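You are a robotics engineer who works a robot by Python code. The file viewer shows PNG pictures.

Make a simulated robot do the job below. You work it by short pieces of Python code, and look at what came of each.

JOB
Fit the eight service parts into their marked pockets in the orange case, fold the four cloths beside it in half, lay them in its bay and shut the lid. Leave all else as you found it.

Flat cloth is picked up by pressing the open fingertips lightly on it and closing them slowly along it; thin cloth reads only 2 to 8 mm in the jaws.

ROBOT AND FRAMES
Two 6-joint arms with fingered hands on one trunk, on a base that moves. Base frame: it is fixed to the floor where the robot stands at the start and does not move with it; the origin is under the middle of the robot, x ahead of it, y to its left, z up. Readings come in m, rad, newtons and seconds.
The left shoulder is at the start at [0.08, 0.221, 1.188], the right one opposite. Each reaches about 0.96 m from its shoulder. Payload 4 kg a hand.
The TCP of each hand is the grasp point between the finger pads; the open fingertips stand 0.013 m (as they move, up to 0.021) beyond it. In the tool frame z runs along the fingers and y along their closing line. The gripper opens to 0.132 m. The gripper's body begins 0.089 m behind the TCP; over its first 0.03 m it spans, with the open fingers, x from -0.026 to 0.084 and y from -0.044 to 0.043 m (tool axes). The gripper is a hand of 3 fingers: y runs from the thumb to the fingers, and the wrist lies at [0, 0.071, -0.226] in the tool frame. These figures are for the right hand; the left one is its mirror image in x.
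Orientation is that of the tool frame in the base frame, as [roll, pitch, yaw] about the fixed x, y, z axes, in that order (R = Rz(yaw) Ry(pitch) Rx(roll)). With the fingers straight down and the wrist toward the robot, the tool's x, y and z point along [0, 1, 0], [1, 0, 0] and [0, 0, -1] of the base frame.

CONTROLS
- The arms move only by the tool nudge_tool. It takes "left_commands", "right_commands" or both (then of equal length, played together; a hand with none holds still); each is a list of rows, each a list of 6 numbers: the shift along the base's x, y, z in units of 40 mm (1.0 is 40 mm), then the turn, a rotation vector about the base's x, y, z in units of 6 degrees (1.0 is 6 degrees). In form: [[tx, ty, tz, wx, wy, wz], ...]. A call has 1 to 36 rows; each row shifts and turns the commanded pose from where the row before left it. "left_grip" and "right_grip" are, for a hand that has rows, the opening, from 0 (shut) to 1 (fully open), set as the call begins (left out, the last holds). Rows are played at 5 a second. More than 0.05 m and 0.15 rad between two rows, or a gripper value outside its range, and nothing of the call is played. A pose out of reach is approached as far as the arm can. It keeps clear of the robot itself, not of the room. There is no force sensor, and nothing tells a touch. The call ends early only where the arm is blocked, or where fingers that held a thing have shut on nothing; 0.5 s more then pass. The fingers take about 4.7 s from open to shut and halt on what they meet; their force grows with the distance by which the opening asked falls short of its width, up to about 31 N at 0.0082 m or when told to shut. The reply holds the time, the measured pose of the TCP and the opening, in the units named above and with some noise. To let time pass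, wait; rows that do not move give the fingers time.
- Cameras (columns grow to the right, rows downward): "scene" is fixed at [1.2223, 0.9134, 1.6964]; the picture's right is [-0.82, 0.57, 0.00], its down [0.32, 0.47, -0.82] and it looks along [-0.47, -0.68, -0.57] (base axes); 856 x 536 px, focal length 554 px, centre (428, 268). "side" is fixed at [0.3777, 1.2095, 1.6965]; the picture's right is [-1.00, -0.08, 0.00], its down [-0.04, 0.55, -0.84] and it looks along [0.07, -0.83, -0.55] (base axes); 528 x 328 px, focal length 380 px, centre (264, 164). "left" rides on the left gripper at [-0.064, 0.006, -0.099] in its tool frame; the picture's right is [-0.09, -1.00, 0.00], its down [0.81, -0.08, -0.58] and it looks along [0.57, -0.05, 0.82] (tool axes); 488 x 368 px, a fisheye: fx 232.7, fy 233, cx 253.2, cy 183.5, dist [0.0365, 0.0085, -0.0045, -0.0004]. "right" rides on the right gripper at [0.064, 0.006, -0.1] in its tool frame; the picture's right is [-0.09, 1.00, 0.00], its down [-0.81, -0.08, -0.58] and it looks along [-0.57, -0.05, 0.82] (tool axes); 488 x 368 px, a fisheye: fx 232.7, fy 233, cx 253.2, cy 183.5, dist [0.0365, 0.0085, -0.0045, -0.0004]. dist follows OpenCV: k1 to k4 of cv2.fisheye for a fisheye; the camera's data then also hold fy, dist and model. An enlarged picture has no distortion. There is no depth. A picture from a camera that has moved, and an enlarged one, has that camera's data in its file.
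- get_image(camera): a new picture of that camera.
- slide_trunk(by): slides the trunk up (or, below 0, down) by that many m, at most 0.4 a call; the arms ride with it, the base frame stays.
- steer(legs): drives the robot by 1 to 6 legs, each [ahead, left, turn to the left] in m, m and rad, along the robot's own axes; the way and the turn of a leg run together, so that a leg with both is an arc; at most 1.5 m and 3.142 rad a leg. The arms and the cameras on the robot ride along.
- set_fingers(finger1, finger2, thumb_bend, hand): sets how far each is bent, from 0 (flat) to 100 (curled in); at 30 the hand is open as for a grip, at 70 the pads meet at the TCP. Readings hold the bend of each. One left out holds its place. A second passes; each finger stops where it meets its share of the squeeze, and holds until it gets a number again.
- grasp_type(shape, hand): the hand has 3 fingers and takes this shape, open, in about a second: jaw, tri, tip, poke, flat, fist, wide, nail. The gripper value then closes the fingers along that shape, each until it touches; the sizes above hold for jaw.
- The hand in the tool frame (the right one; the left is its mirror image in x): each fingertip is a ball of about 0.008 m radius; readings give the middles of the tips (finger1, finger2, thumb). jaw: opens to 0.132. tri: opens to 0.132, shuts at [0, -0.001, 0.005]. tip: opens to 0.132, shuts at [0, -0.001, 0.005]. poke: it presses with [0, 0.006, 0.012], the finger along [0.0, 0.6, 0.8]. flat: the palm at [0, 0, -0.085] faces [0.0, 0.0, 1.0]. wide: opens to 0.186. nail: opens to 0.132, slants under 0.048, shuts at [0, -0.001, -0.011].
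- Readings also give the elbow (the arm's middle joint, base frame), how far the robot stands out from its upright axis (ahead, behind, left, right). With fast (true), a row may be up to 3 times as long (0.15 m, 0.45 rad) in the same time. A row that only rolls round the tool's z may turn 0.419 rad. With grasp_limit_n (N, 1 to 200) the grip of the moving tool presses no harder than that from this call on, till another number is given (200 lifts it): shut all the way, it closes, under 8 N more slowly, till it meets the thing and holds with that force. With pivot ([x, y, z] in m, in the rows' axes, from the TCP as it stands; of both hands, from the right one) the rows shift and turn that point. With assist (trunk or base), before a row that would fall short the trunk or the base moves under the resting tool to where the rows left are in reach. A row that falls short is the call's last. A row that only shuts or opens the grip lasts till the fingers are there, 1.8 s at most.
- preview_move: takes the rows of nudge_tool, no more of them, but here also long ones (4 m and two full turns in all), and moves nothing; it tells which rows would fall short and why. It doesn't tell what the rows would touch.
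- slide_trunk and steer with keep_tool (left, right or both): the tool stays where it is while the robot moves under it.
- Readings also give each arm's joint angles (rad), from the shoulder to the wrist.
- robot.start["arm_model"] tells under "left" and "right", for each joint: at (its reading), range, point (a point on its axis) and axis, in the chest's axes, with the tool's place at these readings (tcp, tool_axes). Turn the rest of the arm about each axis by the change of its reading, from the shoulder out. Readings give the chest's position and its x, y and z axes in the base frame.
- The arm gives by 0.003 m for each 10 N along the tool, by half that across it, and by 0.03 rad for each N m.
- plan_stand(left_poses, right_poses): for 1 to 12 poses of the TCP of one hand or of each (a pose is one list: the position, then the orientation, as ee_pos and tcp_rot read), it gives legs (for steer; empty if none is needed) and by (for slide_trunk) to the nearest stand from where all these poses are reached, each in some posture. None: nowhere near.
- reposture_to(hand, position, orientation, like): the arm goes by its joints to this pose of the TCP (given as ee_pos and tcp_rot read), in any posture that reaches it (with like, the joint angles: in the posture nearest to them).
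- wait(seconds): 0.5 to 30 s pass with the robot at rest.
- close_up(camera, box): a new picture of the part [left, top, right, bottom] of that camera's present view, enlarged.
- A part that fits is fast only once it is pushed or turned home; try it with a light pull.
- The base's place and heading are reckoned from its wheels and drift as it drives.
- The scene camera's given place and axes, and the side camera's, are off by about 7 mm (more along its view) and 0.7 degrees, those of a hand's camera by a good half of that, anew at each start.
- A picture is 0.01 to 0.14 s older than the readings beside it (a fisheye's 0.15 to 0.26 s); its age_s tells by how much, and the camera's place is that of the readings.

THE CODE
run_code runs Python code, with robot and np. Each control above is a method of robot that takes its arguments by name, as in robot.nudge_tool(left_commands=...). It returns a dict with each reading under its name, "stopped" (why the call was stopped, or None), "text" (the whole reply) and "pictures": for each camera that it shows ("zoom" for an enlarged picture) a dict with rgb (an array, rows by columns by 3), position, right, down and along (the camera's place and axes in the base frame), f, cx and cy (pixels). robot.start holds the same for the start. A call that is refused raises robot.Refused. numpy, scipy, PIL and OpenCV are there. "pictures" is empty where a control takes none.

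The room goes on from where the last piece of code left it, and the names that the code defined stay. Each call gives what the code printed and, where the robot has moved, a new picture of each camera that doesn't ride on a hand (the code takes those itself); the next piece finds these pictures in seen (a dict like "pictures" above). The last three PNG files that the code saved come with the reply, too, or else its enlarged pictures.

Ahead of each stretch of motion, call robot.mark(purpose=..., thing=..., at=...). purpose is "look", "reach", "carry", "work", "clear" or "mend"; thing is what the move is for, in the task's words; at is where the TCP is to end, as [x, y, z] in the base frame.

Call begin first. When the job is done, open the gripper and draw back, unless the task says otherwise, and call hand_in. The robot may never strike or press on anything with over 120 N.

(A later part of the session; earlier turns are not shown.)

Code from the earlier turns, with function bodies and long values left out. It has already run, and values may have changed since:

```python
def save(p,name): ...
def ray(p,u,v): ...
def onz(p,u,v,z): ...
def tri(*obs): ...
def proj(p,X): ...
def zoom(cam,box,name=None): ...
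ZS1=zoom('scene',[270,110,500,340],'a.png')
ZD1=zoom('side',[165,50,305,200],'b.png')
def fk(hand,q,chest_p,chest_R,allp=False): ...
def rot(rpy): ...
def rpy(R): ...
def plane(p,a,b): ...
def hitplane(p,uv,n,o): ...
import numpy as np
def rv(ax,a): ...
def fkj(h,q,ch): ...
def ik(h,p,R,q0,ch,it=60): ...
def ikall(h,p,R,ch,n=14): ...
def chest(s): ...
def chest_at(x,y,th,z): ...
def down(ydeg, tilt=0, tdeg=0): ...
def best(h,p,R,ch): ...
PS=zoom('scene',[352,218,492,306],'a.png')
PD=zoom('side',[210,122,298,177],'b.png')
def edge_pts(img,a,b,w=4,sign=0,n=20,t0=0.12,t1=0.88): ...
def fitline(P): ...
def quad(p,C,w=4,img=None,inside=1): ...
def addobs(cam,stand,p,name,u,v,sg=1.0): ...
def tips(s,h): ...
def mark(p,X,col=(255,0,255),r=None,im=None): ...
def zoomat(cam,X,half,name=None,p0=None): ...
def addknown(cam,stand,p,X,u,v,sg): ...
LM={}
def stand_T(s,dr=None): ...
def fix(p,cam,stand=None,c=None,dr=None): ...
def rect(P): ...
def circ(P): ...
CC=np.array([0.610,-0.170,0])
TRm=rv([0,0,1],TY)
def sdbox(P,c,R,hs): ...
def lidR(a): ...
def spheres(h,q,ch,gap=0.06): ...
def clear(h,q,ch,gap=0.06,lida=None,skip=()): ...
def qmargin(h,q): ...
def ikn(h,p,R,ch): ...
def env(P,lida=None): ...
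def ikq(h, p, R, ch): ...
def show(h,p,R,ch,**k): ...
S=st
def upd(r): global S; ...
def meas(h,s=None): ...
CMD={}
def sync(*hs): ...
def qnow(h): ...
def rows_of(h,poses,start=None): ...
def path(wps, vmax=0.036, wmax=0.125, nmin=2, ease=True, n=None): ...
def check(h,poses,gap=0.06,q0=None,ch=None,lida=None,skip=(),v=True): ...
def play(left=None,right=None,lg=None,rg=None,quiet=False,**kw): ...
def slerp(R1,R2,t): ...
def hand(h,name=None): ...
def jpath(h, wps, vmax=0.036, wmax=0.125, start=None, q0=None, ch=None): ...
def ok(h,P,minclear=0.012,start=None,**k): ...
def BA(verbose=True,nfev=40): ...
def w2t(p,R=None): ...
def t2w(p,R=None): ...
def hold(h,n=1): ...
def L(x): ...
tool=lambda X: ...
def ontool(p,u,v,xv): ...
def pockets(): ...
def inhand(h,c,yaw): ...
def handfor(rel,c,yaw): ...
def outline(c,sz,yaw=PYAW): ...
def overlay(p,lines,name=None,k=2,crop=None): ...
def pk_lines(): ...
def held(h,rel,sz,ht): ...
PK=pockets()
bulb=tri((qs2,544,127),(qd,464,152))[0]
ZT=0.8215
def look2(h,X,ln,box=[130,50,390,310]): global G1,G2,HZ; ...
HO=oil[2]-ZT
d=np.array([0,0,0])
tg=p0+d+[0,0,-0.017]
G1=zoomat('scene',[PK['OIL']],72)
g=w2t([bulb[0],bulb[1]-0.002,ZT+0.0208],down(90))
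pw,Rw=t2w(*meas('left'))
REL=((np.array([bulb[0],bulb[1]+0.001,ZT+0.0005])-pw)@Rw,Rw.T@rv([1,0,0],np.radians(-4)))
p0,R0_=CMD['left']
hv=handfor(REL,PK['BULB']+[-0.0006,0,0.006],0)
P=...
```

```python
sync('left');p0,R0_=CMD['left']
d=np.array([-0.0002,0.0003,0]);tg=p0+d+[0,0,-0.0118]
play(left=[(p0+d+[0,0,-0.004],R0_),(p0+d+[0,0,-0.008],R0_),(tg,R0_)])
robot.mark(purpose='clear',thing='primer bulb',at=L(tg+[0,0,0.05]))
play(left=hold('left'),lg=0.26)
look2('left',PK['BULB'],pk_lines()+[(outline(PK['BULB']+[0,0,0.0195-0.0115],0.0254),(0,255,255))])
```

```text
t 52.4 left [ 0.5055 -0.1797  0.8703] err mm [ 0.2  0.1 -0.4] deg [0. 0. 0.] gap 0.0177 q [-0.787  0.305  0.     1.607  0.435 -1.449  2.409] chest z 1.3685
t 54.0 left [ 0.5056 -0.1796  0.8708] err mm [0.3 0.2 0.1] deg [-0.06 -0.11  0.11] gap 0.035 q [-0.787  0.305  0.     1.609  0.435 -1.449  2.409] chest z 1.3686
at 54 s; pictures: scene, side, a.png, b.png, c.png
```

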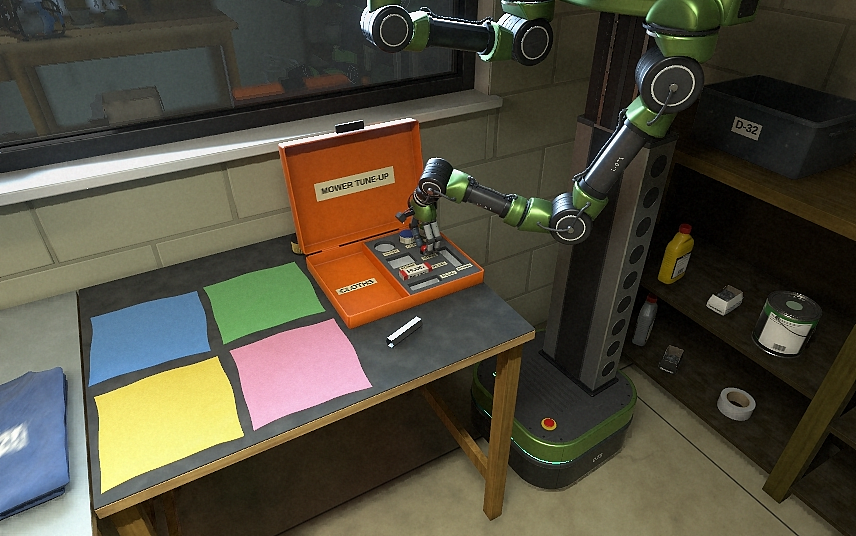

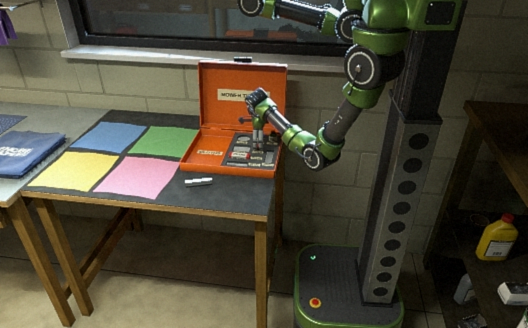

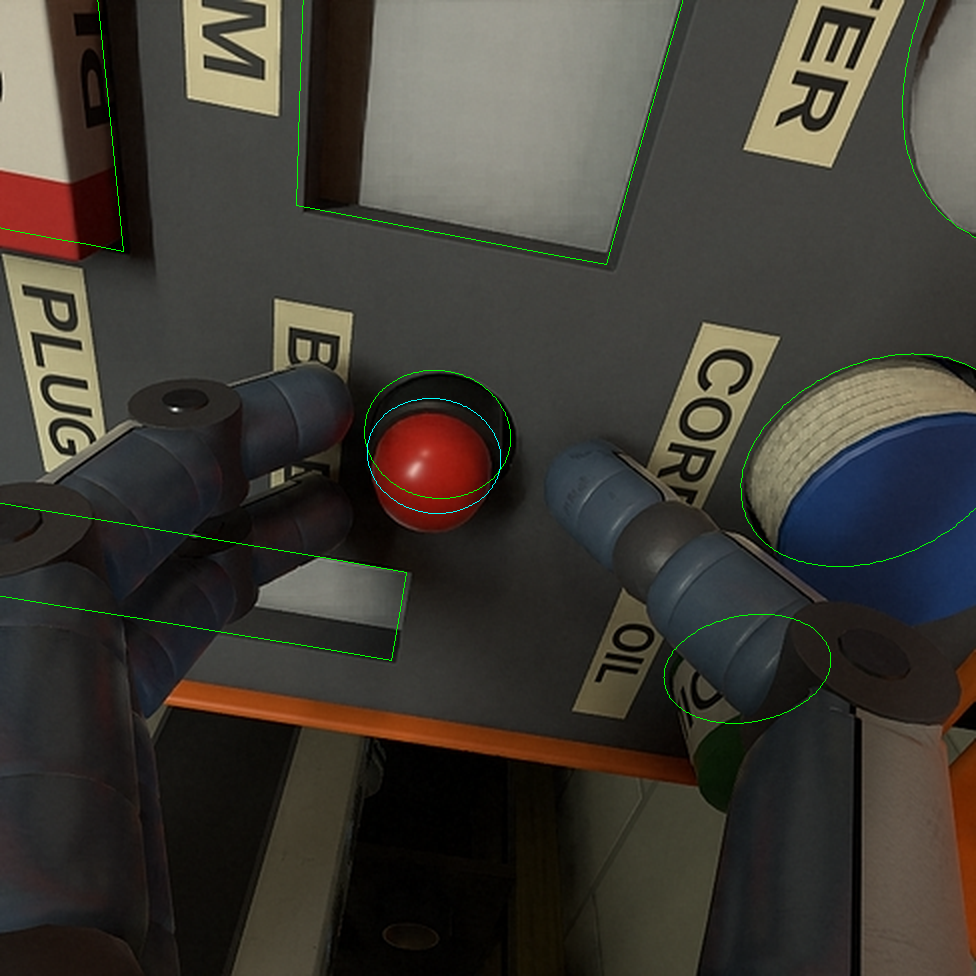

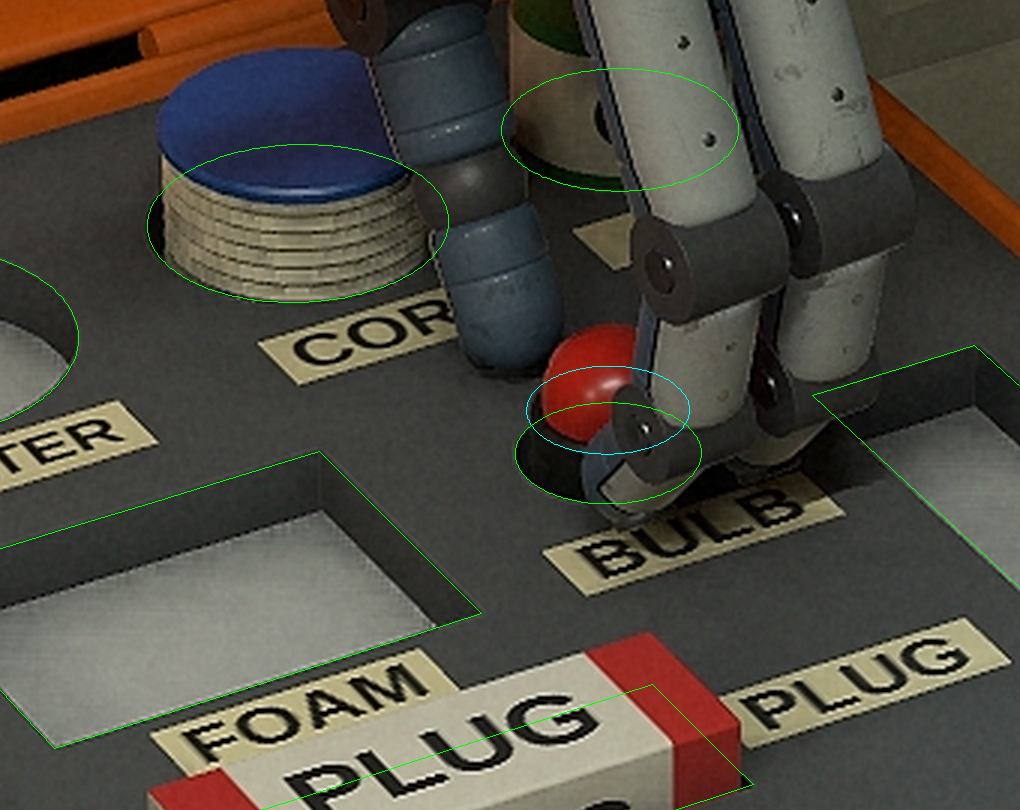

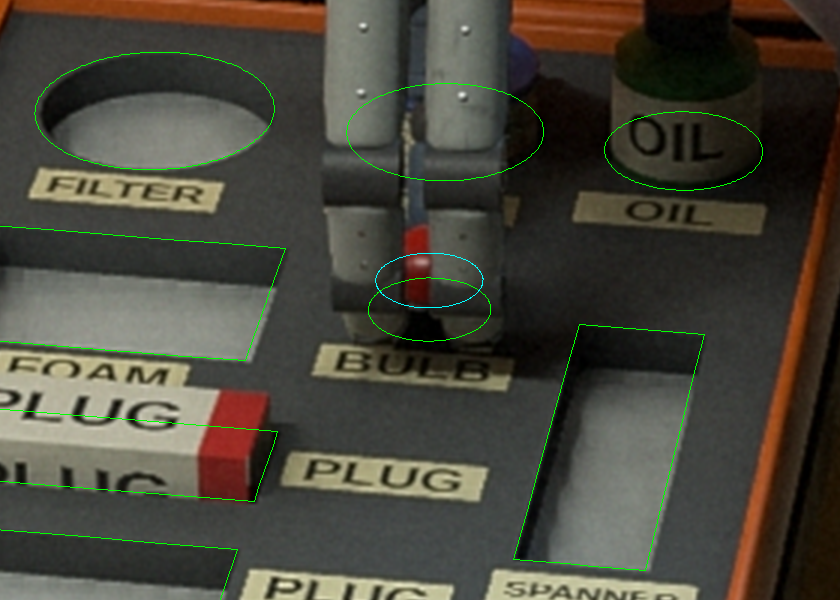

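```python
TS=zoom('scene',[270,95,430,195],'a.png');TD=zoom('side',[196,40,290,98],'b.png')
TS2=zoom('scene',[270,200,412,289],'c.png')
```

```text
at 54 s; pictures: a.png, b.png, c.png
```

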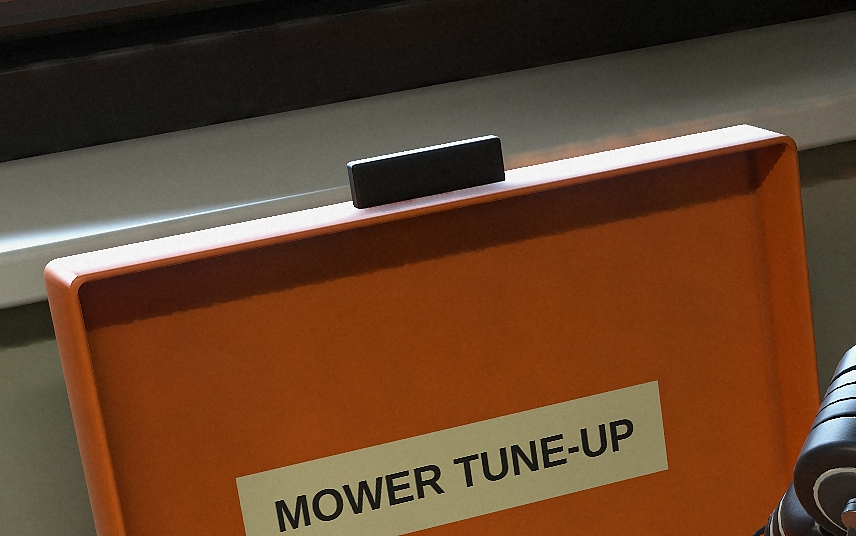

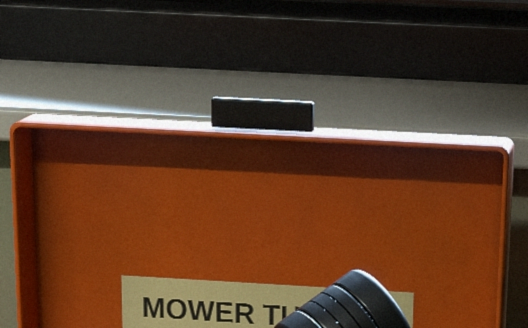

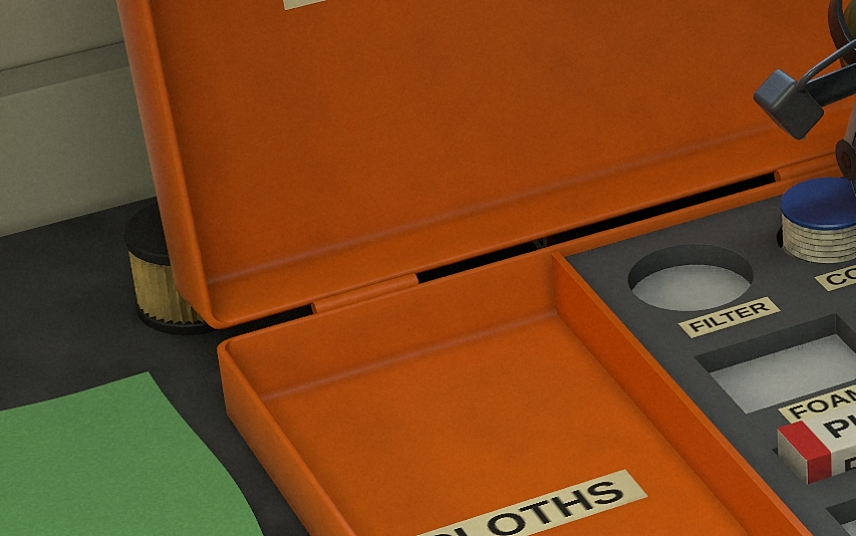

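```python
ts=fix(TS,'scene');td=fix(TD,'side');ts2=fix(TS2,'scene')
CY=np.radians(-4.25);CR=rv([0,0,1],CY)
cf=lambda X:(np.array(X)-CC)@CR
pts={}
for n,a,b in [('tab top +x',(351,166),(212,99)),('tab top -x',(500,139),(314,104)),('tab bot +x',(358,209),(213,127)),('tab bot -x',(505,181),(313,131)),('lbl tl',(236,478),(121,276)),('lbl tr',(657,380),(414,293))]:
    x=tri((ts,*a),(td,*b));pts[n]=x[0];print(n,x[0],cf(x[0]),x[1][0])
for i in range(4):print('lidlabel',cf(LM['lid%d'%i]))
def onu(p,u,v,uu): return cf(hitplane(p,(u,v),CR[:,0],CC+CR[:,0]*uu))
print('hinge ends',cf(tri((ts2,314,308),(fix(PD,'side',0),3,39))[0]),cf(tri((ts2,416,280),(fix(PD,'side',0),68,42))[0]),cf(tri((fix(PS,'scene',0),287,68),(fix(PD,'side',0),310,60))[0]),cf(tri((fix(PS,'scene',0),381,43),(fix(PD,'side',0),375,64))[0]))
print('case corners',[cf(tri((fix(ZS1,'scene',0),*a),(fix(ZD1,'side',0),*b))[0]) for a,b in [((343,483),(143,246)),((657,374),(353,263)),((245,342),(189,172)),((530,262),(369,183))]])
for uu in (0.19,0.194): print(uu,'rim top',onu(ts,70,284,uu),'outer top',onu(ts,45,272,uu),'rim bot',onu(ts2,211,318,uu),'outer bot',onu(ts2,177,290,uu),'base rim',onu(ts2,220,352,uu),'base bot',onu(ts2,227,412,uu))
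n,o=plane(td,(60,125),(460,146));print('rim top edge',[cf(hitplane(ts,uv,n,o)) for uv in [(100,272),(760,143)]])
print('filter',circ([onz(ts2,*c,ZT) for c in [(135,310),(145,324),(165,332),(190,334),(210,331)]]),circ([onz(ts2,*c,ZT+0.043) for c in [(125,232),(135,212),(155,203),(133,251),(165,260)]]))
```

```text
tab top +x [ 0.6332 -0.4046  1.1749] [ 0.0405 -0.2323  1.1749] 0.00042304995669157063
tab top -x [ 0.5535 -0.3984  1.1746] [-0.0394 -0.2319  1.1746] 0.0001253188425534571
tab bot +x [ 0.633  -0.4019  1.1537] [ 0.0401 -0.2296  1.1537] 0.00034842901282136586
tab bot -x [ 0.5543 -0.3946  1.1544] [-0.0389 -0.2281  1.1544] 0.00021103275200211154
lbl tl [ 0.7138 -0.4036  1.0281] [ 0.1209 -0.2253  1.0281] 0.000497485518647157
lbl tr [ 0.4746 -0.3871  1.0278] [-0.1189 -0.2266  1.0278] 0.00037968175202295675
lidlabel [ 0.1211 -0.2257  1.0286]
lidlabel [-0.1192 -0.2262  1.0282]
lidlabel [-0.1189 -0.2166  0.9791]
lidlabel [ 0.1211 -0.2168  0.9791]
hinge ends [ 0.1468 -0.1473  0.8636] [ 0.0958 -0.1498  0.8627] [-0.0939 -0.1513  0.8619] [-0.1443 -0.1488  0.8633]
case corners [array([0.1932, 0.1473, 0.8595]), array([-0.1945,  0.1414,  0.8566]), array([ 0.1925, -0.1467,  0.8601]), array([-0.1919, -0.1452,  0.8624])]
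0.19 rim top [ 0.19   -0.222   1.1482] outer top [ 0.19   -0.2662  1.1387] rim bot [ 0.19   -0.1654  0.8627] outer bot [ 0.19   -0.2185  0.8486] base rim [ 0.19   -0.1588  0.8478] base bot [ 0.19   -0.1625  0.8121]
0.194 rim top [ 0.194  -0.2062  1.1547] outer top [ 0.194  -0.2499  1.1452] rim bot [ 0.194  -0.1503  0.8725] outer bot [ 0.194  -0.2027  0.8585] base rim [ 0.194  -0.1438  0.8578] base bot [ 0.194  -0.1474  0.8225]
rim top edge [array([ 0.1759, -0.218 ,  1.1528]), array([-0.177 , -0.2119,  1.1542])]
filter (array([ 0.7656, -0.4293]), np.float64(0.058074341503426684), np.float64(9.416898051537181e-05)) (array([ 0.765, -0.427]), np.float64(0.06028928489040262), np.float64(0.0006391925196723281))
at 54 s; pictures: none, as the robot has not moved
```

```python
HINGE=CC+CR@[0,-0.1495,0.863];LIDA=100.8
W0=np.array([0.906,-0.549,0])
def env(P,lida=None):
    a=LIDA if lida is None else lida;LRm=lidR(a)
    lid=np.maximum(sdbox(P,HINGE+LRm@[0,0.150,0.024],LRm,np.array([.194,.147,.0235])),-sdbox(P,HINGE+LRm@[0,0.150,0.0],LRm,np.array([.190,.143,.044])))
    return {'table':sdbox(P,W0+TRm@[-0.03,0.365,ZT-0.02],TRm,np.array([0.48,0.365,0.02])),
     'table2':sdbox(P,W0+TRm@[1.0,0.39,ZT-0.02],TRm,np.array([0.55,0.39,0.03])),
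     'case':sdbox(P,CC+[0,0,0.8415],CR,np.array([.194,.146,.02])),'lid':lid,
     'wall':sdbox(P,W0+TRm@[0,-0.2,0.56],TRm,np.array([3,0.2,0.56])),
     'sill':sdbox(P,W0+TRm@[0,-0.06,1.10],TRm,np.array([0.88,0.10,0.02])),
     'window':sdbox(P,W0+TRm@[0,-0.29,1.5],TRm,np.array([3,0.2,1.5])),
     'wallR':sdbox(P,W0+TRm@[-1.82,-0.2,1.5],TRm,np.array([1,0.2,1.5]))}
def spheres(h,q,ch,gap=0.06):
    p,R,pts,_=fkj(h,q,ch);sx=1 if h=='right' else -1;g=gap/2+.008
    T=[([0,0,-0.115],.046,'palm'),([0,0.026,-0.172],.046,'flange'),([0,.071,-.226],.06,'wrist'),([sx*.068,.006,-.108],.022,'cam'),([sx*.05,.01,-.135],.025,'cam')]
    dj=np.interp(g,[.008,.02,.074],[.028,.0365,.072]);mj=np.interp(g,[.008,.02,.074],[.045,.05,.06])
    for x in(-.012,.012):T+=[([x,g,.005],.008,'tip'),([x,dj,-.014],.01,'fing'),([x,mj,-.047],.012,'fing'),([x,.035,-.08],.013,'fing')]
    T+=[([0,-g,.004],.008,'tip'),([0,-dj+.005,-.015],.01,'fing'),([0,-mj+.003,-.05],.013,'fing'),([0,-.034,-.08],.014,'fing')]
    C=[p+R@t[0] for t in T];r=[t[1] for t in T];nm=[t[2] for t in T]
    for s in np.linspace(0,1,5)[:-1]:C.append(pts[4]+(pts[5]-pts[4])*s);r.append(.047);nm.append('fore')
    C.append(pts[3]);r.append(.07);nm.append('elbow')
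    for s in (.25,.5,.75):C.append(pts[1]+(pts[3]-pts[1])*s);r.append(.052);nm.append('upper')
    return np.array(C),np.array(r),nm
def armgap(QL,QR,ch=None,gl=.04,gr=.04):
    ch=ch or chest(S);n=max(len(QL),len(QR));w=(9,)
    for i in range(n):
        a,ra,na=spheres('left',QL[min(i,len(QL)-1)],ch,gl);b,rb,nb=spheres('right',QR[min(i,len(QR)-1)],ch,gr)
        d=np.linalg.norm(a[:,None]-b[None],axis=2)-ra[:,None]-rb[None];k=np.unravel_index(d.argmin(),d.shape)
        if d[k]<w[0]:w=(round(float(d[k]),3),na[k[0]],nb[k[1]],i)
    return w
def tabpose(th,ac=0.313,oc=0.026,u=0.0,phi=None):
    phi=np.interp(th,[0,100.8],[-20,20]) if phi is None else phi
    tau=phi+90-th;R=down(np.degrees(CY)+90,tau,np.degrees(CY)-90)
    return w2t(HINGE+lidR(th)@[u,ac,oc]-R@[0,0,0.0045],R)
sync();ch=chest(S)
q=qnow('right');p0,R0_,_,_=fkj('right',q,ch);q2=q+[0,0.33,0,-0.3,0,-0.15,0];p1,R1,pts,_=fkj('right',q2,ch);print('elbow',pts[3],'wrist',pts[5],'tcp',p1)
PR_=jpath('right',[(CMD['right'][0]+p1-p0,R1@R0_.T@CMD['right'][1])]);QR=check('right',PR_,0.13)
p0,R0_=CMD['left'];pre=tabpose(LIDA,ac=0.345)
PL_=path([CMD['left'],(p0+[0,0,0.04],R0_),([0.56,-0.22,1.08],pre[1]),([0.585,-0.29,1.19],pre[1]),(pre[0]+[0,0.03,0.008],pre[1]),pre])
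QL=check('left',PL_,0.02);print(armgap(QL,QR))
TH=np.linspace(LIDA,0,22);A=[tabpose(t) for t in TH]
QA=check('left',A,0.014,q0=QL[-1],lida=TH,skip=('low',));print(armgap(QA,QR[-1:]));print(np.round(np.array(QA)[::3],2))
```

```text
elbow [ 0.4887 -0.2852  1.545 ] wrist [ 0.4003 -0.2689  1.8772] tcp [ 0.2431 -0.2591  1.7009]
right 6 rows; ik err 0.0000; max dq 0.07; margin 0.21 j2 @5 {} end q [ 0.18  1.95  0.    1.56  0.15  1.66 -0.14]
left 16 rows; ik err 0.0000; max dq 0.16; margin 0.26 j6 @9 {'lid': (0.033, 'tip', 15)} end q [-0.87  1.23  0.    0.86  0.56 -1.42  2.48]
(0.034, 'wrist', 'elbow', 13)
left 22 rows; ik err 0.0001; max dq 0.18; margin 0.26 j6 @21 {'table': (0.023, 'wrist', 21), 'case': (0.018, 'tip', 21), 'lid': (0.002, 'tip', 0)} end q [ 0.03  0.33  0.    0.97  1.89 -1.75  1.35]
(0.065, 'wrist', 'elbow', 0)
[[-0.87  1.16  0.    0.91  0.57 -1.4   2.46]
 [-0.74  0.93  0.    1.36  0.73 -1.53  2.51]
 [-0.59  0.75  0.    1.63  0.93 -1.55  2.5 ]
 [-0.42  0.57  0.    1.78  1.15 -1.52  2.41]
 [-0.25  0.41  0.    1.79  1.38 -1.49  2.22]
 [-0.11  0.3   0.    1.67  1.6  -1.52  1.97]
 [-0.02  0.26  0.    1.42  1.77 -1.61  1.68]
 [ 0.03  0.33  0.    0.97  1.89 -1.75  1.35]]
at 54 s; pictures: none, as the robot has not moved
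```

```python
q2=q+[0,0.37,0,-0.35,0,-0.15,0];p0,R0_,_,_=fkj('right',q,ch);p1,R1,pts,_=fkj('right',q2,ch)
PR_=jpath('right',[(CMD['right'][0]+p1-p0,R1@R0_.T@CMD['right'][1])]);ok('right',PR_,gap=0.13)
ok('left',PL_,gap=0.02)
robot.mark(purpose='reach',thing="lid's tab",at=L(tabpose(LIDA)[0]))
play(left=PL_[:6],right=PR_[:6]+[PR_[-1]]*max(0,6-len(PR_)))
play(left=PL_[6:]+[PL_[-1]]*2,right=PR_[6:] or None,lg=0.106)
def tab_lines(th):
    R=lidR(th);o=[]
    for u in(-.04,.04):o.append((HINGE+np.array([[u,.297,.023],[u,.322,.023],[u,.322,.029],[u,.297,.029],[u,.297,.023]])@R.T,(0,255,0)))
    o.append((HINGE+np.array([[-.19,.297,.001],[.19,.297,.001],[.19,.297,.047],[-.19,.297,.047],[-.19,.297,.001]])@R.T,(0,255,255)))
    return o
look2('left',t2w(meas('left')[0]),tab_lines(LIDA));print(S['left_fingertips'])
```

```text
right 7 rows; ik err 0.0001; max dq 0.07; margin 0.17 j2 @6 {} end q [ 0.18  1.99  0.    1.51  0.15  1.66 -0.14]
left 16 rows; ik err 0.0000; max dq 0.16; margin 0.26 j6 @9 {'lid': (0.033, 'tip', 15)} end q [-0.87  1.23  0.    0.86  0.56 -1.42  2.48]
Traceback (most recent call last):
  File "code47", line 3, in <module>
    ok('left',PL_,gap=0.02)
    ~~^^^^^^^^^^^^^^^^^^^^^
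  File "code24", line 21, in ok
    assert 'every row is in reach' in t,t
           ^^^^^^^^^^^^^^^^^^^^^^^^^^^^
AssertionError: left hand would fall short: row 12, 13, 14, 15, 16 (row 12: the arm would meet the other arm; short by 0.026 m and 0.0 rad; the last pose is in reach with the trunk moved by 0.1 m; with assist the robot looks for a place from which the rows are in reach)
left fingertips at the last pose, as now bent (base frame): [[0.605, -0.387, 1.192], [0.581, -0.385, 1.192], [0.589, -0.437, 1.201]]
at 54 s; pictures: scene, side
```

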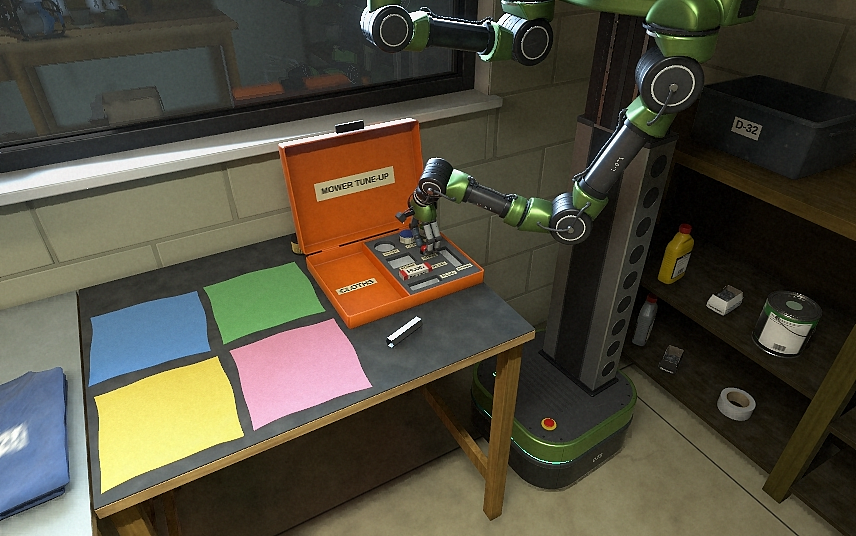

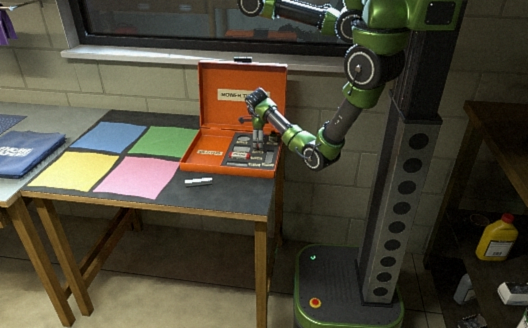

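```python
def pv(left=None,right=None):
    n=max(len(left or []),len(right or []));a={}
    for h,ps in (('left',left),('right',right)):
        if ps:a[h+'_commands']=rows_of(h,(list(ps)+[ps[-1]]*(n-len(ps)))[:36])
    t=robot.preview_move(**a)['text'];assert 'every row is in reach' in t,t
pv(PL_,PR_)
robot.mark(purpose='reach',thing="lid's tab",at=L(tabpose(LIDA)[0]))
play(left=PL_[:7],right=PR_[:7])
pv(PL_[7:])
play(left=PL_[7:]+[PL_[-1]]*2,lg=0.106)
def tab_lines(th):
    R=lidR(th);o=[]
    for u in(-.04,.04):o.append((HINGE+np.array([[u,.297,.023],[u,.322,.023],[u,.322,.029],[u,.297,.029],[u,.297,.023]])@R.T,(0,255,0)))
    o.append((HINGE+np.array([[-.19,.297,.001],[.19,.297,.001],[.19,.297,.047],[-.19,.297,.047],[-.19,.297,.001]])@R.T,(0,255,255)))
    return o
look2('left',t2w(meas('left')[0]),tab_lines(LIDA));print(S['left_fingertips'])
```

```text
t 56.8 left [ 0.558  -0.2175  1.0727] err mm [-0.  -0.1 -0.3] deg [0.12 0.08 0.28] gap 0.0352 q [-0.695  0.604  0.     1.717  0.658 -1.7    2.501] chest z 1.3686
t 56.8 right [ 0.2422 -0.2564  1.7158] err mm [0.4 1.7 0.3] deg [0.   0.22 0.02] gap 0.132 q [ 0.18   1.995  0.     1.511  0.15   1.644 -0.14 ] chest z 1.3686
t 59.2 left [ 0.592  -0.4102  1.2015] err mm [0.3 0.1 0. ] deg [0.12 0.11 0.02] gap 0.014 q [-0.876  1.218  0.     0.883  0.559 -1.431  2.491] chest z 1.3685
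[[-0.0113, 0.0148, 0.0051], [0.0117, 0.0155, 0.0045], [0.0002, -0.0161, 0.004]]
at 59 s; pictures: scene, side, a.png, b.png, c.png
```

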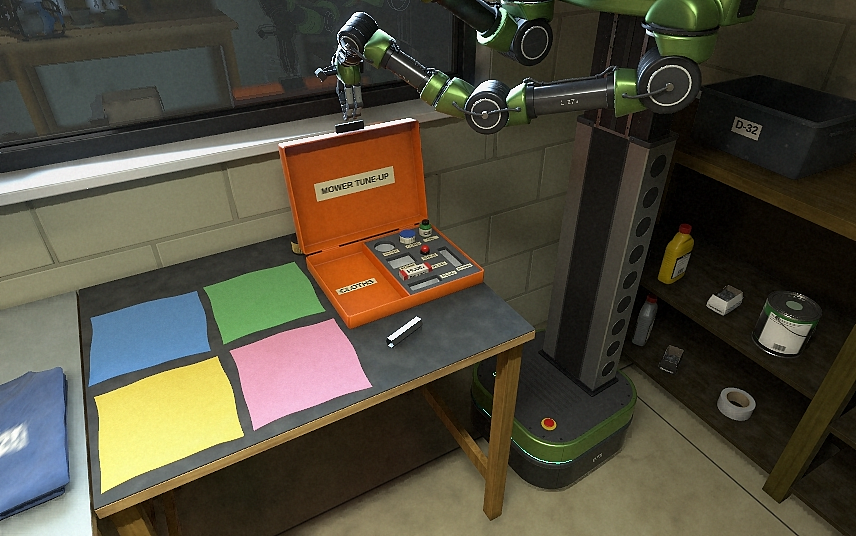

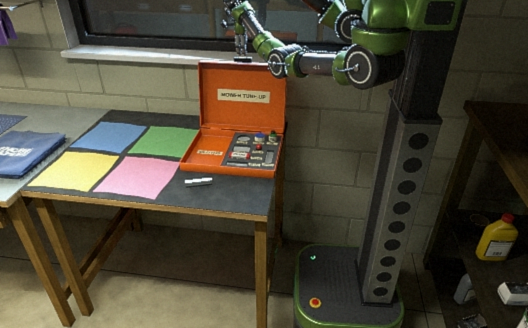

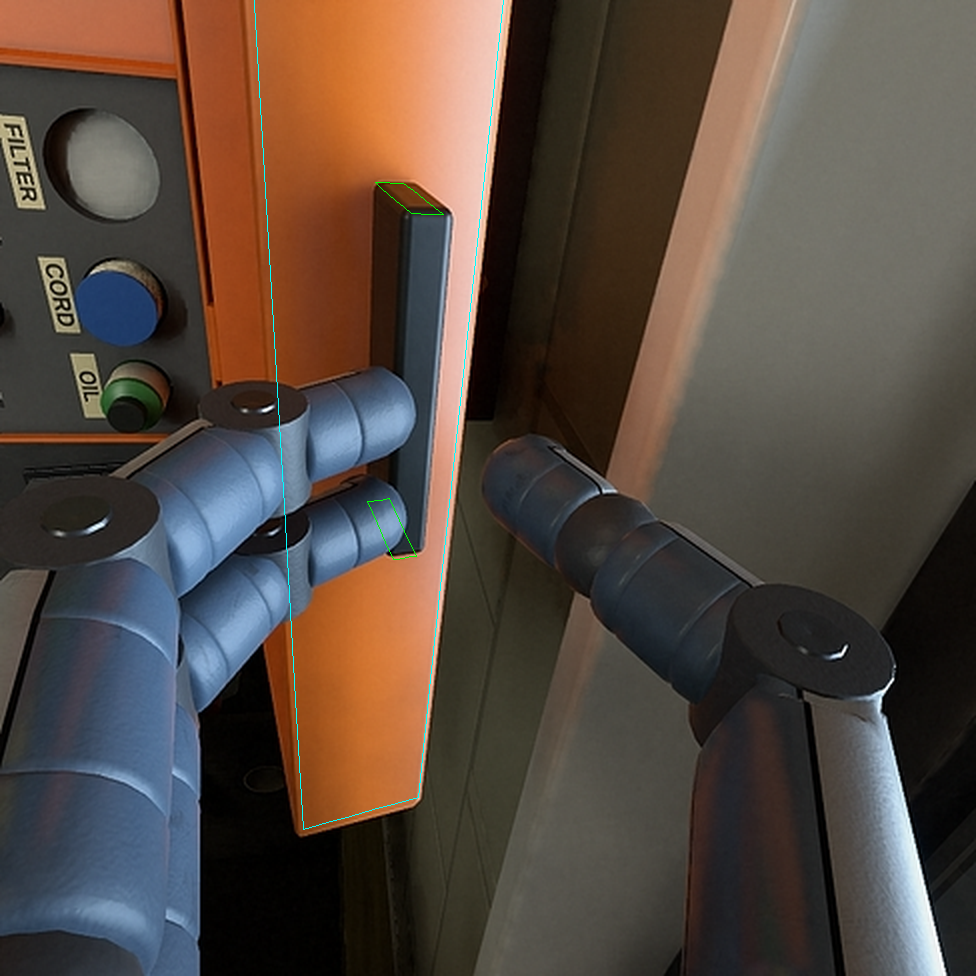

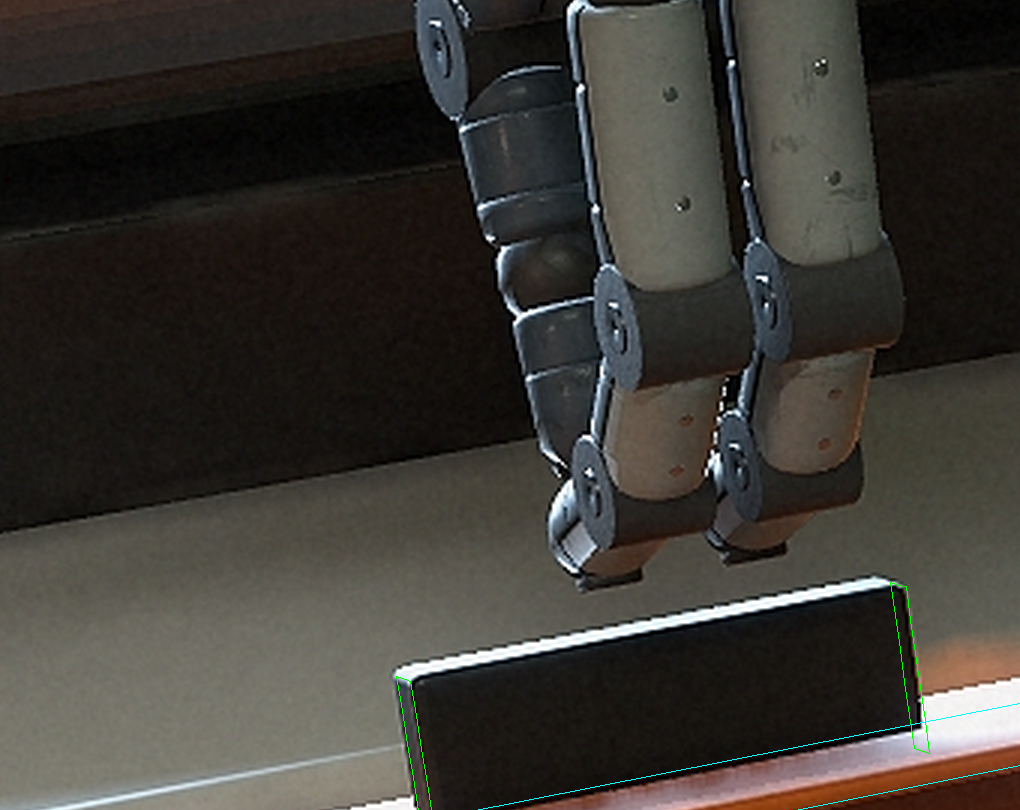

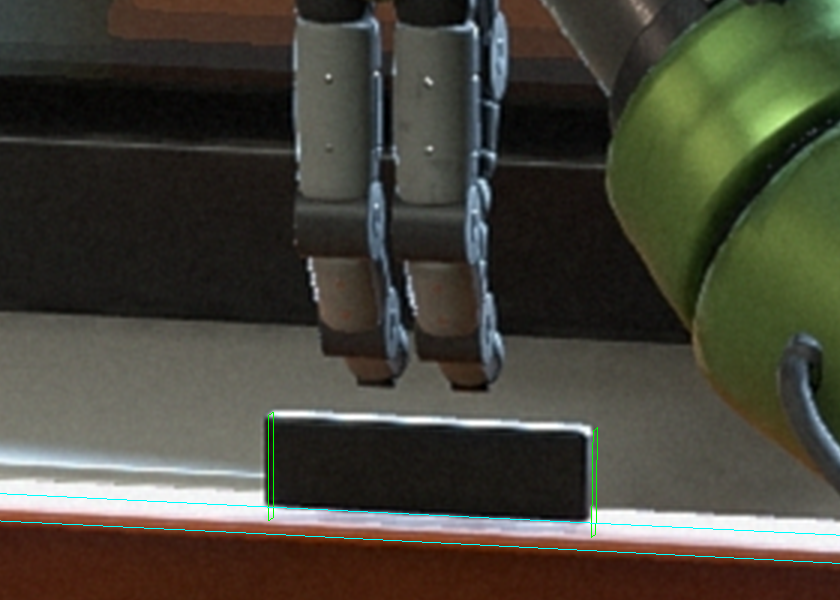

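```python
def tabpose(th,ac=0.3145,oc=0.0265,u=0.0,phi=None):
    phi=np.interp(th,[0,100.8],[-17,14]) if phi is None else phi
    tau=phi+90-th;R=down(np.degrees(CY)+90,tau,np.degrees(CY)-90)
    return w2t(HINGE+lidR(th)@[u,ac,oc]-R@[0,0,0.0045],R)
sync('left')
P=path([CMD['left'],tabpose(LIDA,ac=0.335),tabpose(LIDA)],vmax=0.012);ok('left',P,gap=.014,minclear=-0.01)
play(left=P+P[-1:]*2)
look2('left',t2w(meas('left')[0]),tab_lines(LIDA));print(S['left_fingertips'])
```

```text
left 5 rows; ik err 0.0001; max dq 0.08; margin 0.53 j7 @0 {'lid': (0.005, 'tip', 4)} end q [-0.89  1.25  0.    0.76  0.5  -1.42  2.46]
t 61.3 left [ 0.5916 -0.4059  1.1715] err mm [-0.5 -0.3  0. ] deg [0.03 0.17 0.02] gap 0.0143 q [-0.894  1.239  0.     0.777  0.494 -1.431  2.47 ] chest z 1.3685
[[-0.0113, 0.0148, 0.0051], [0.0117, 0.0155, 0.0045], [0.0002, -0.0161, 0.004]]
at 61 s; pictures: scene, side, a.png, b.png, c.png
```

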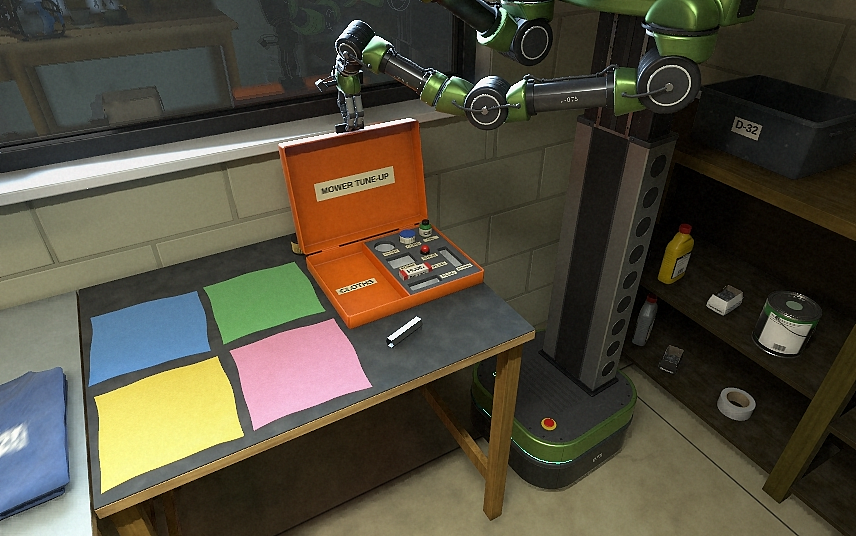

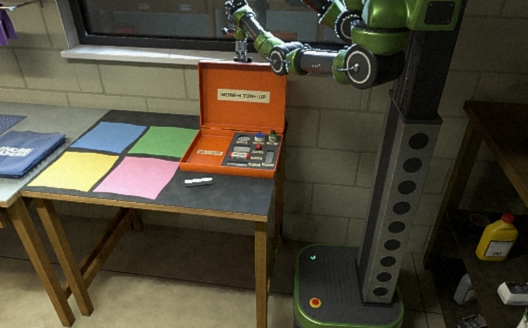

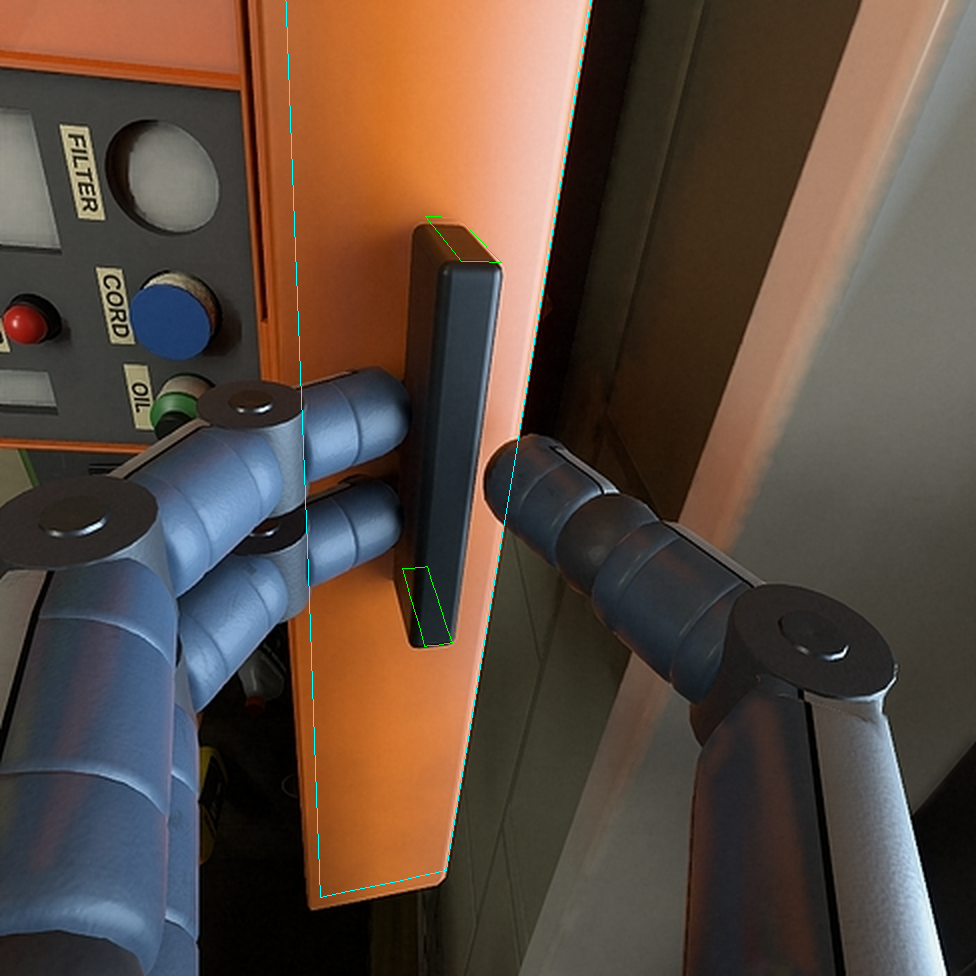

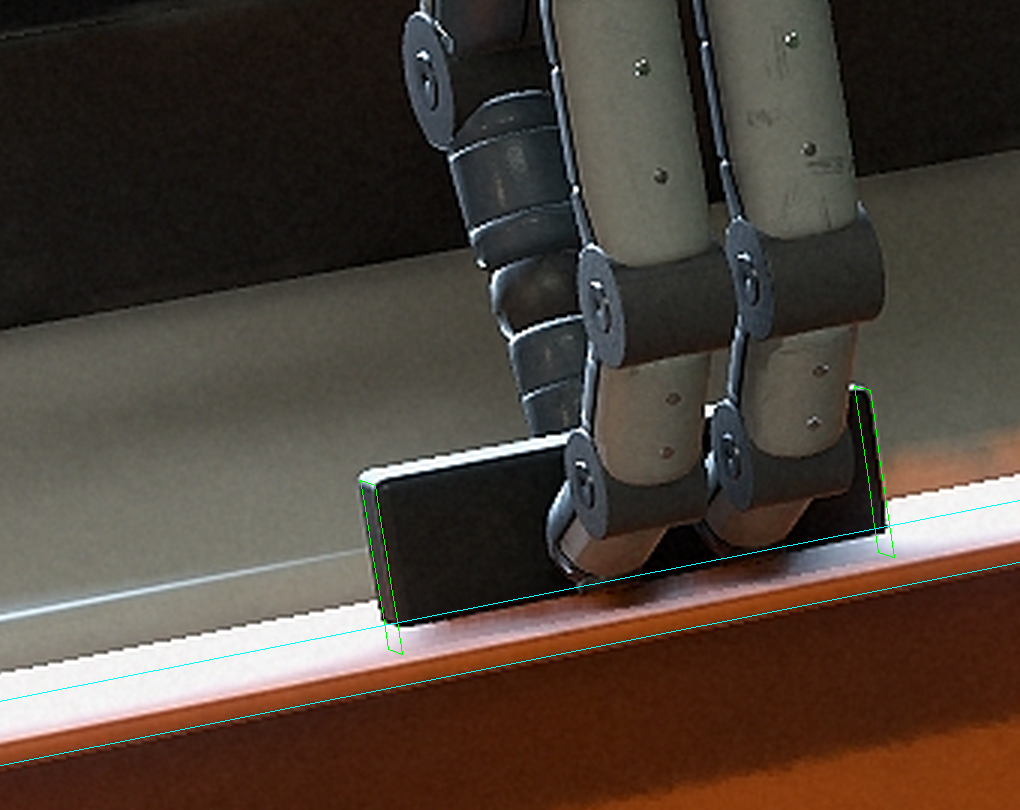

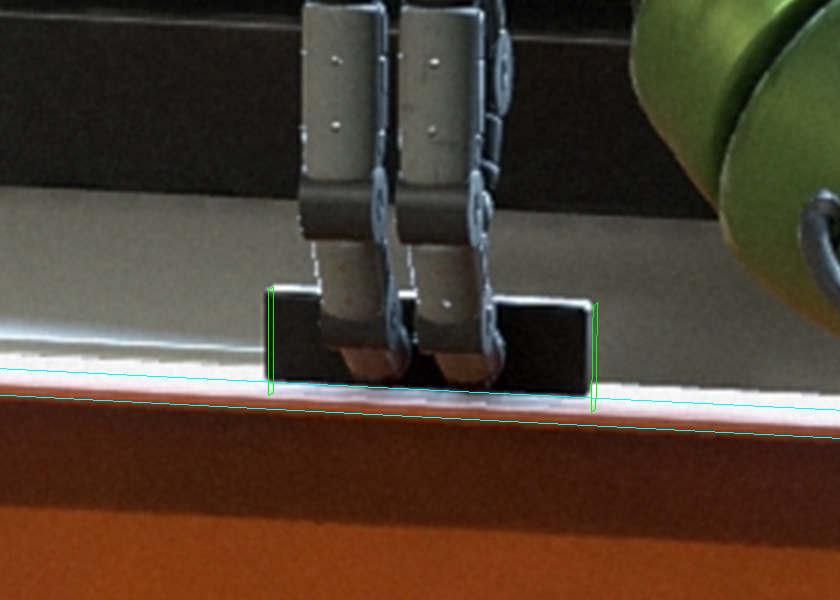

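```python
def arc(a,b,step=5.0,**k):
    n=int(np.ceil(abs(b-a)/step))+2;w=np.ones(n);w[0]=.3;w[1]=.7;w[-1]=.3;w[-2]=.7
    TH=a+(b-a)*np.cumsum(w)/w.sum();return TH,[tabpose(t,**k) for t in TH]
sync('left');TH,A=arc(LIDA,50,oc=0.0255)
ok('left',A,gap=.014,lida=TH,minclear=-0.01)
robot.mark(purpose='work',thing='lid',at=L(tabpose(0)[0]))
play(left=A+A[-1:])
look2('left',t2w(meas('left')[0]),tab_lines(50));print(S['left_fingertips'])
```

```text
left 13 rows; ik err 0.0000; max dq 0.17; margin 0.40 j6 @5 {'lid': (0.005, 'tip', 0)} end q [-0.33  0.49  0.    1.81  1.25 -1.52  2.34]
t 65.2 left [ 0.6126 -0.1357  1.1235] err mm [-0.3  0.5 -0.3] deg [0.07 0.05 0.36] gap 0.014 q [-0.333  0.489  0.     1.824  1.243 -1.518  2.346] chest z 1.3686
[[-0.0113, 0.0148, 0.0051], [0.0117, 0.0155, 0.0045], [0.0002, -0.0161, 0.004]]
at 65 s; pictures: scene, side, a.png, b.png, c.png
```

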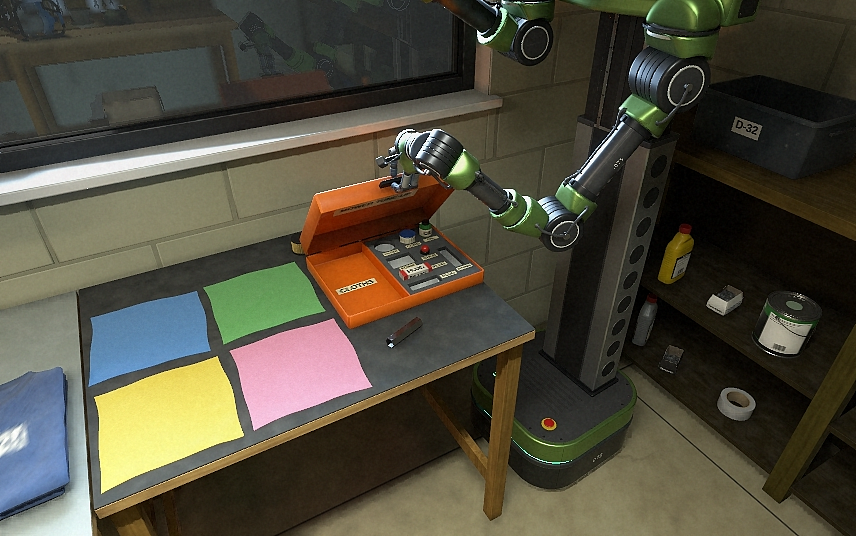

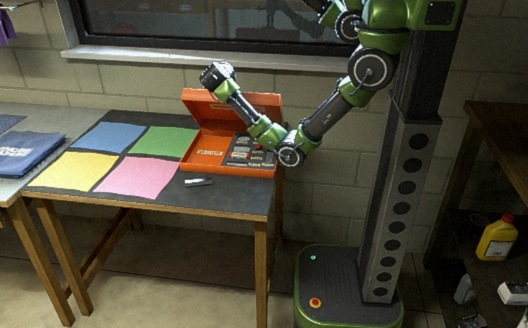

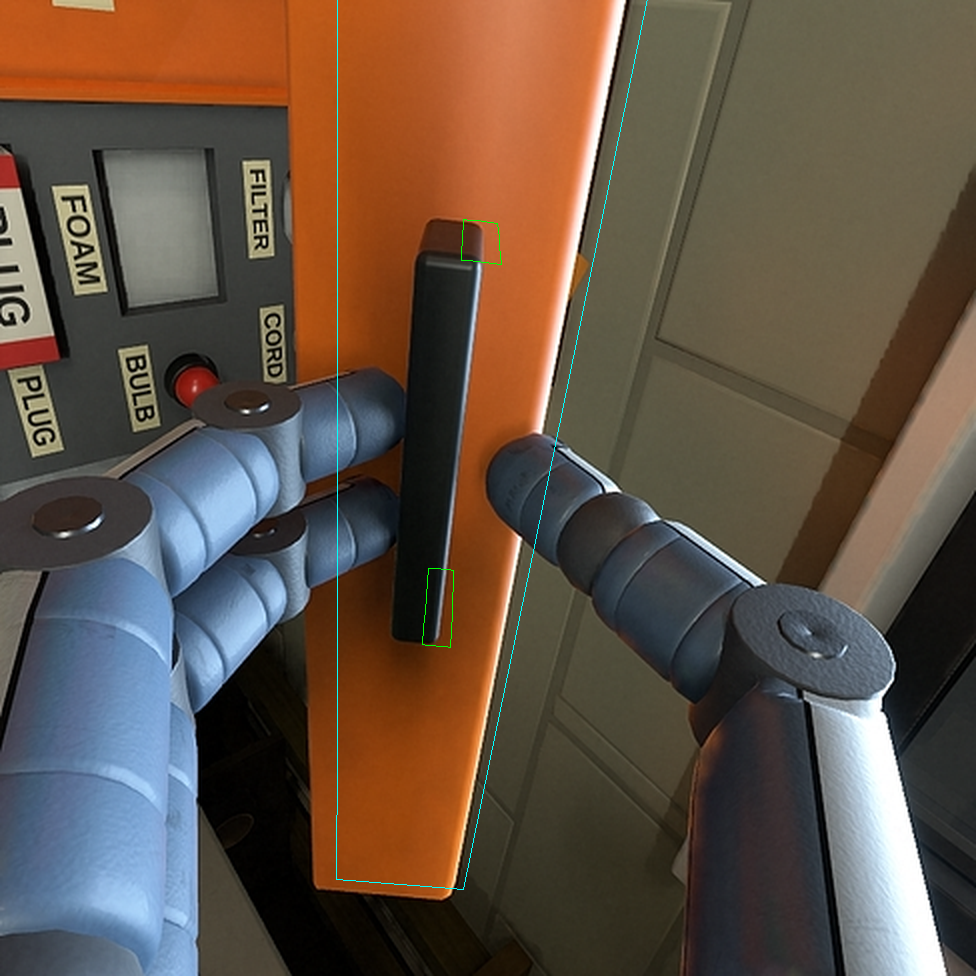

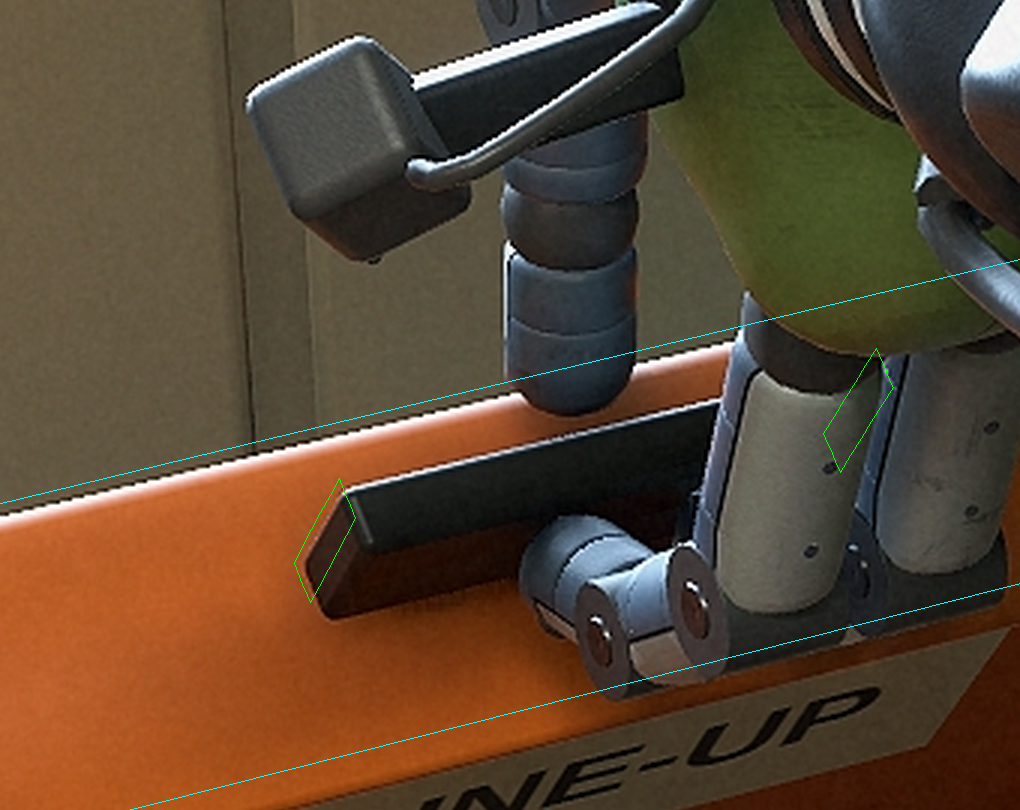

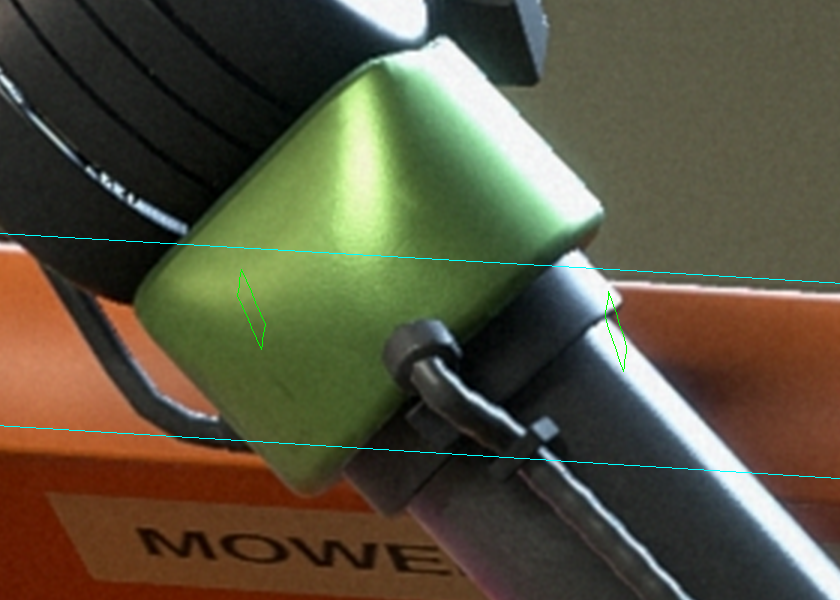

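```python
sync('left');TH,A=arc(50,0,step=4.5,oc=0.0255,ac=0.314)
ok('left',A,gap=.014,lida=TH,minclear=-0.01)
play(left=A+A[-1:])
HZ=zoom('left',[130,50,390,310]);overlay(fix(HZ,'left'),tab_lines(0),'a.png');print(S['left_fingertips'])
BS=zoom('scene',[275,175,445,281],'b.png');BD=zoom('side',[185,95,295,163],'c.png')
```

```text
left 14 rows; ik err 0.0000; max dq 0.14; margin 0.22 j6 @13 {'table': (0.011, 'wrist', 13), 'lid': (0.005, 'tip', 11)} end q [ 0.03  0.35  0.    0.91  1.93 -1.78  1.32]
t 68.8 left [ 0.6227 -0.0026  0.8902] err mm [-0.4  1.1  0.4] deg [-0.45 -0.31  0.13] gap 0.0133 q [ 0.03   0.339  0.     0.929  1.936 -1.782  1.318] chest z 1.3686
[[-0.0118, 0.013, 0.0051], [0.012, 0.0142, 0.0044], [0.0002, -0.0161, 0.004]]
at 69 s; pictures: scene, side, a.png, b.png, c.png
```

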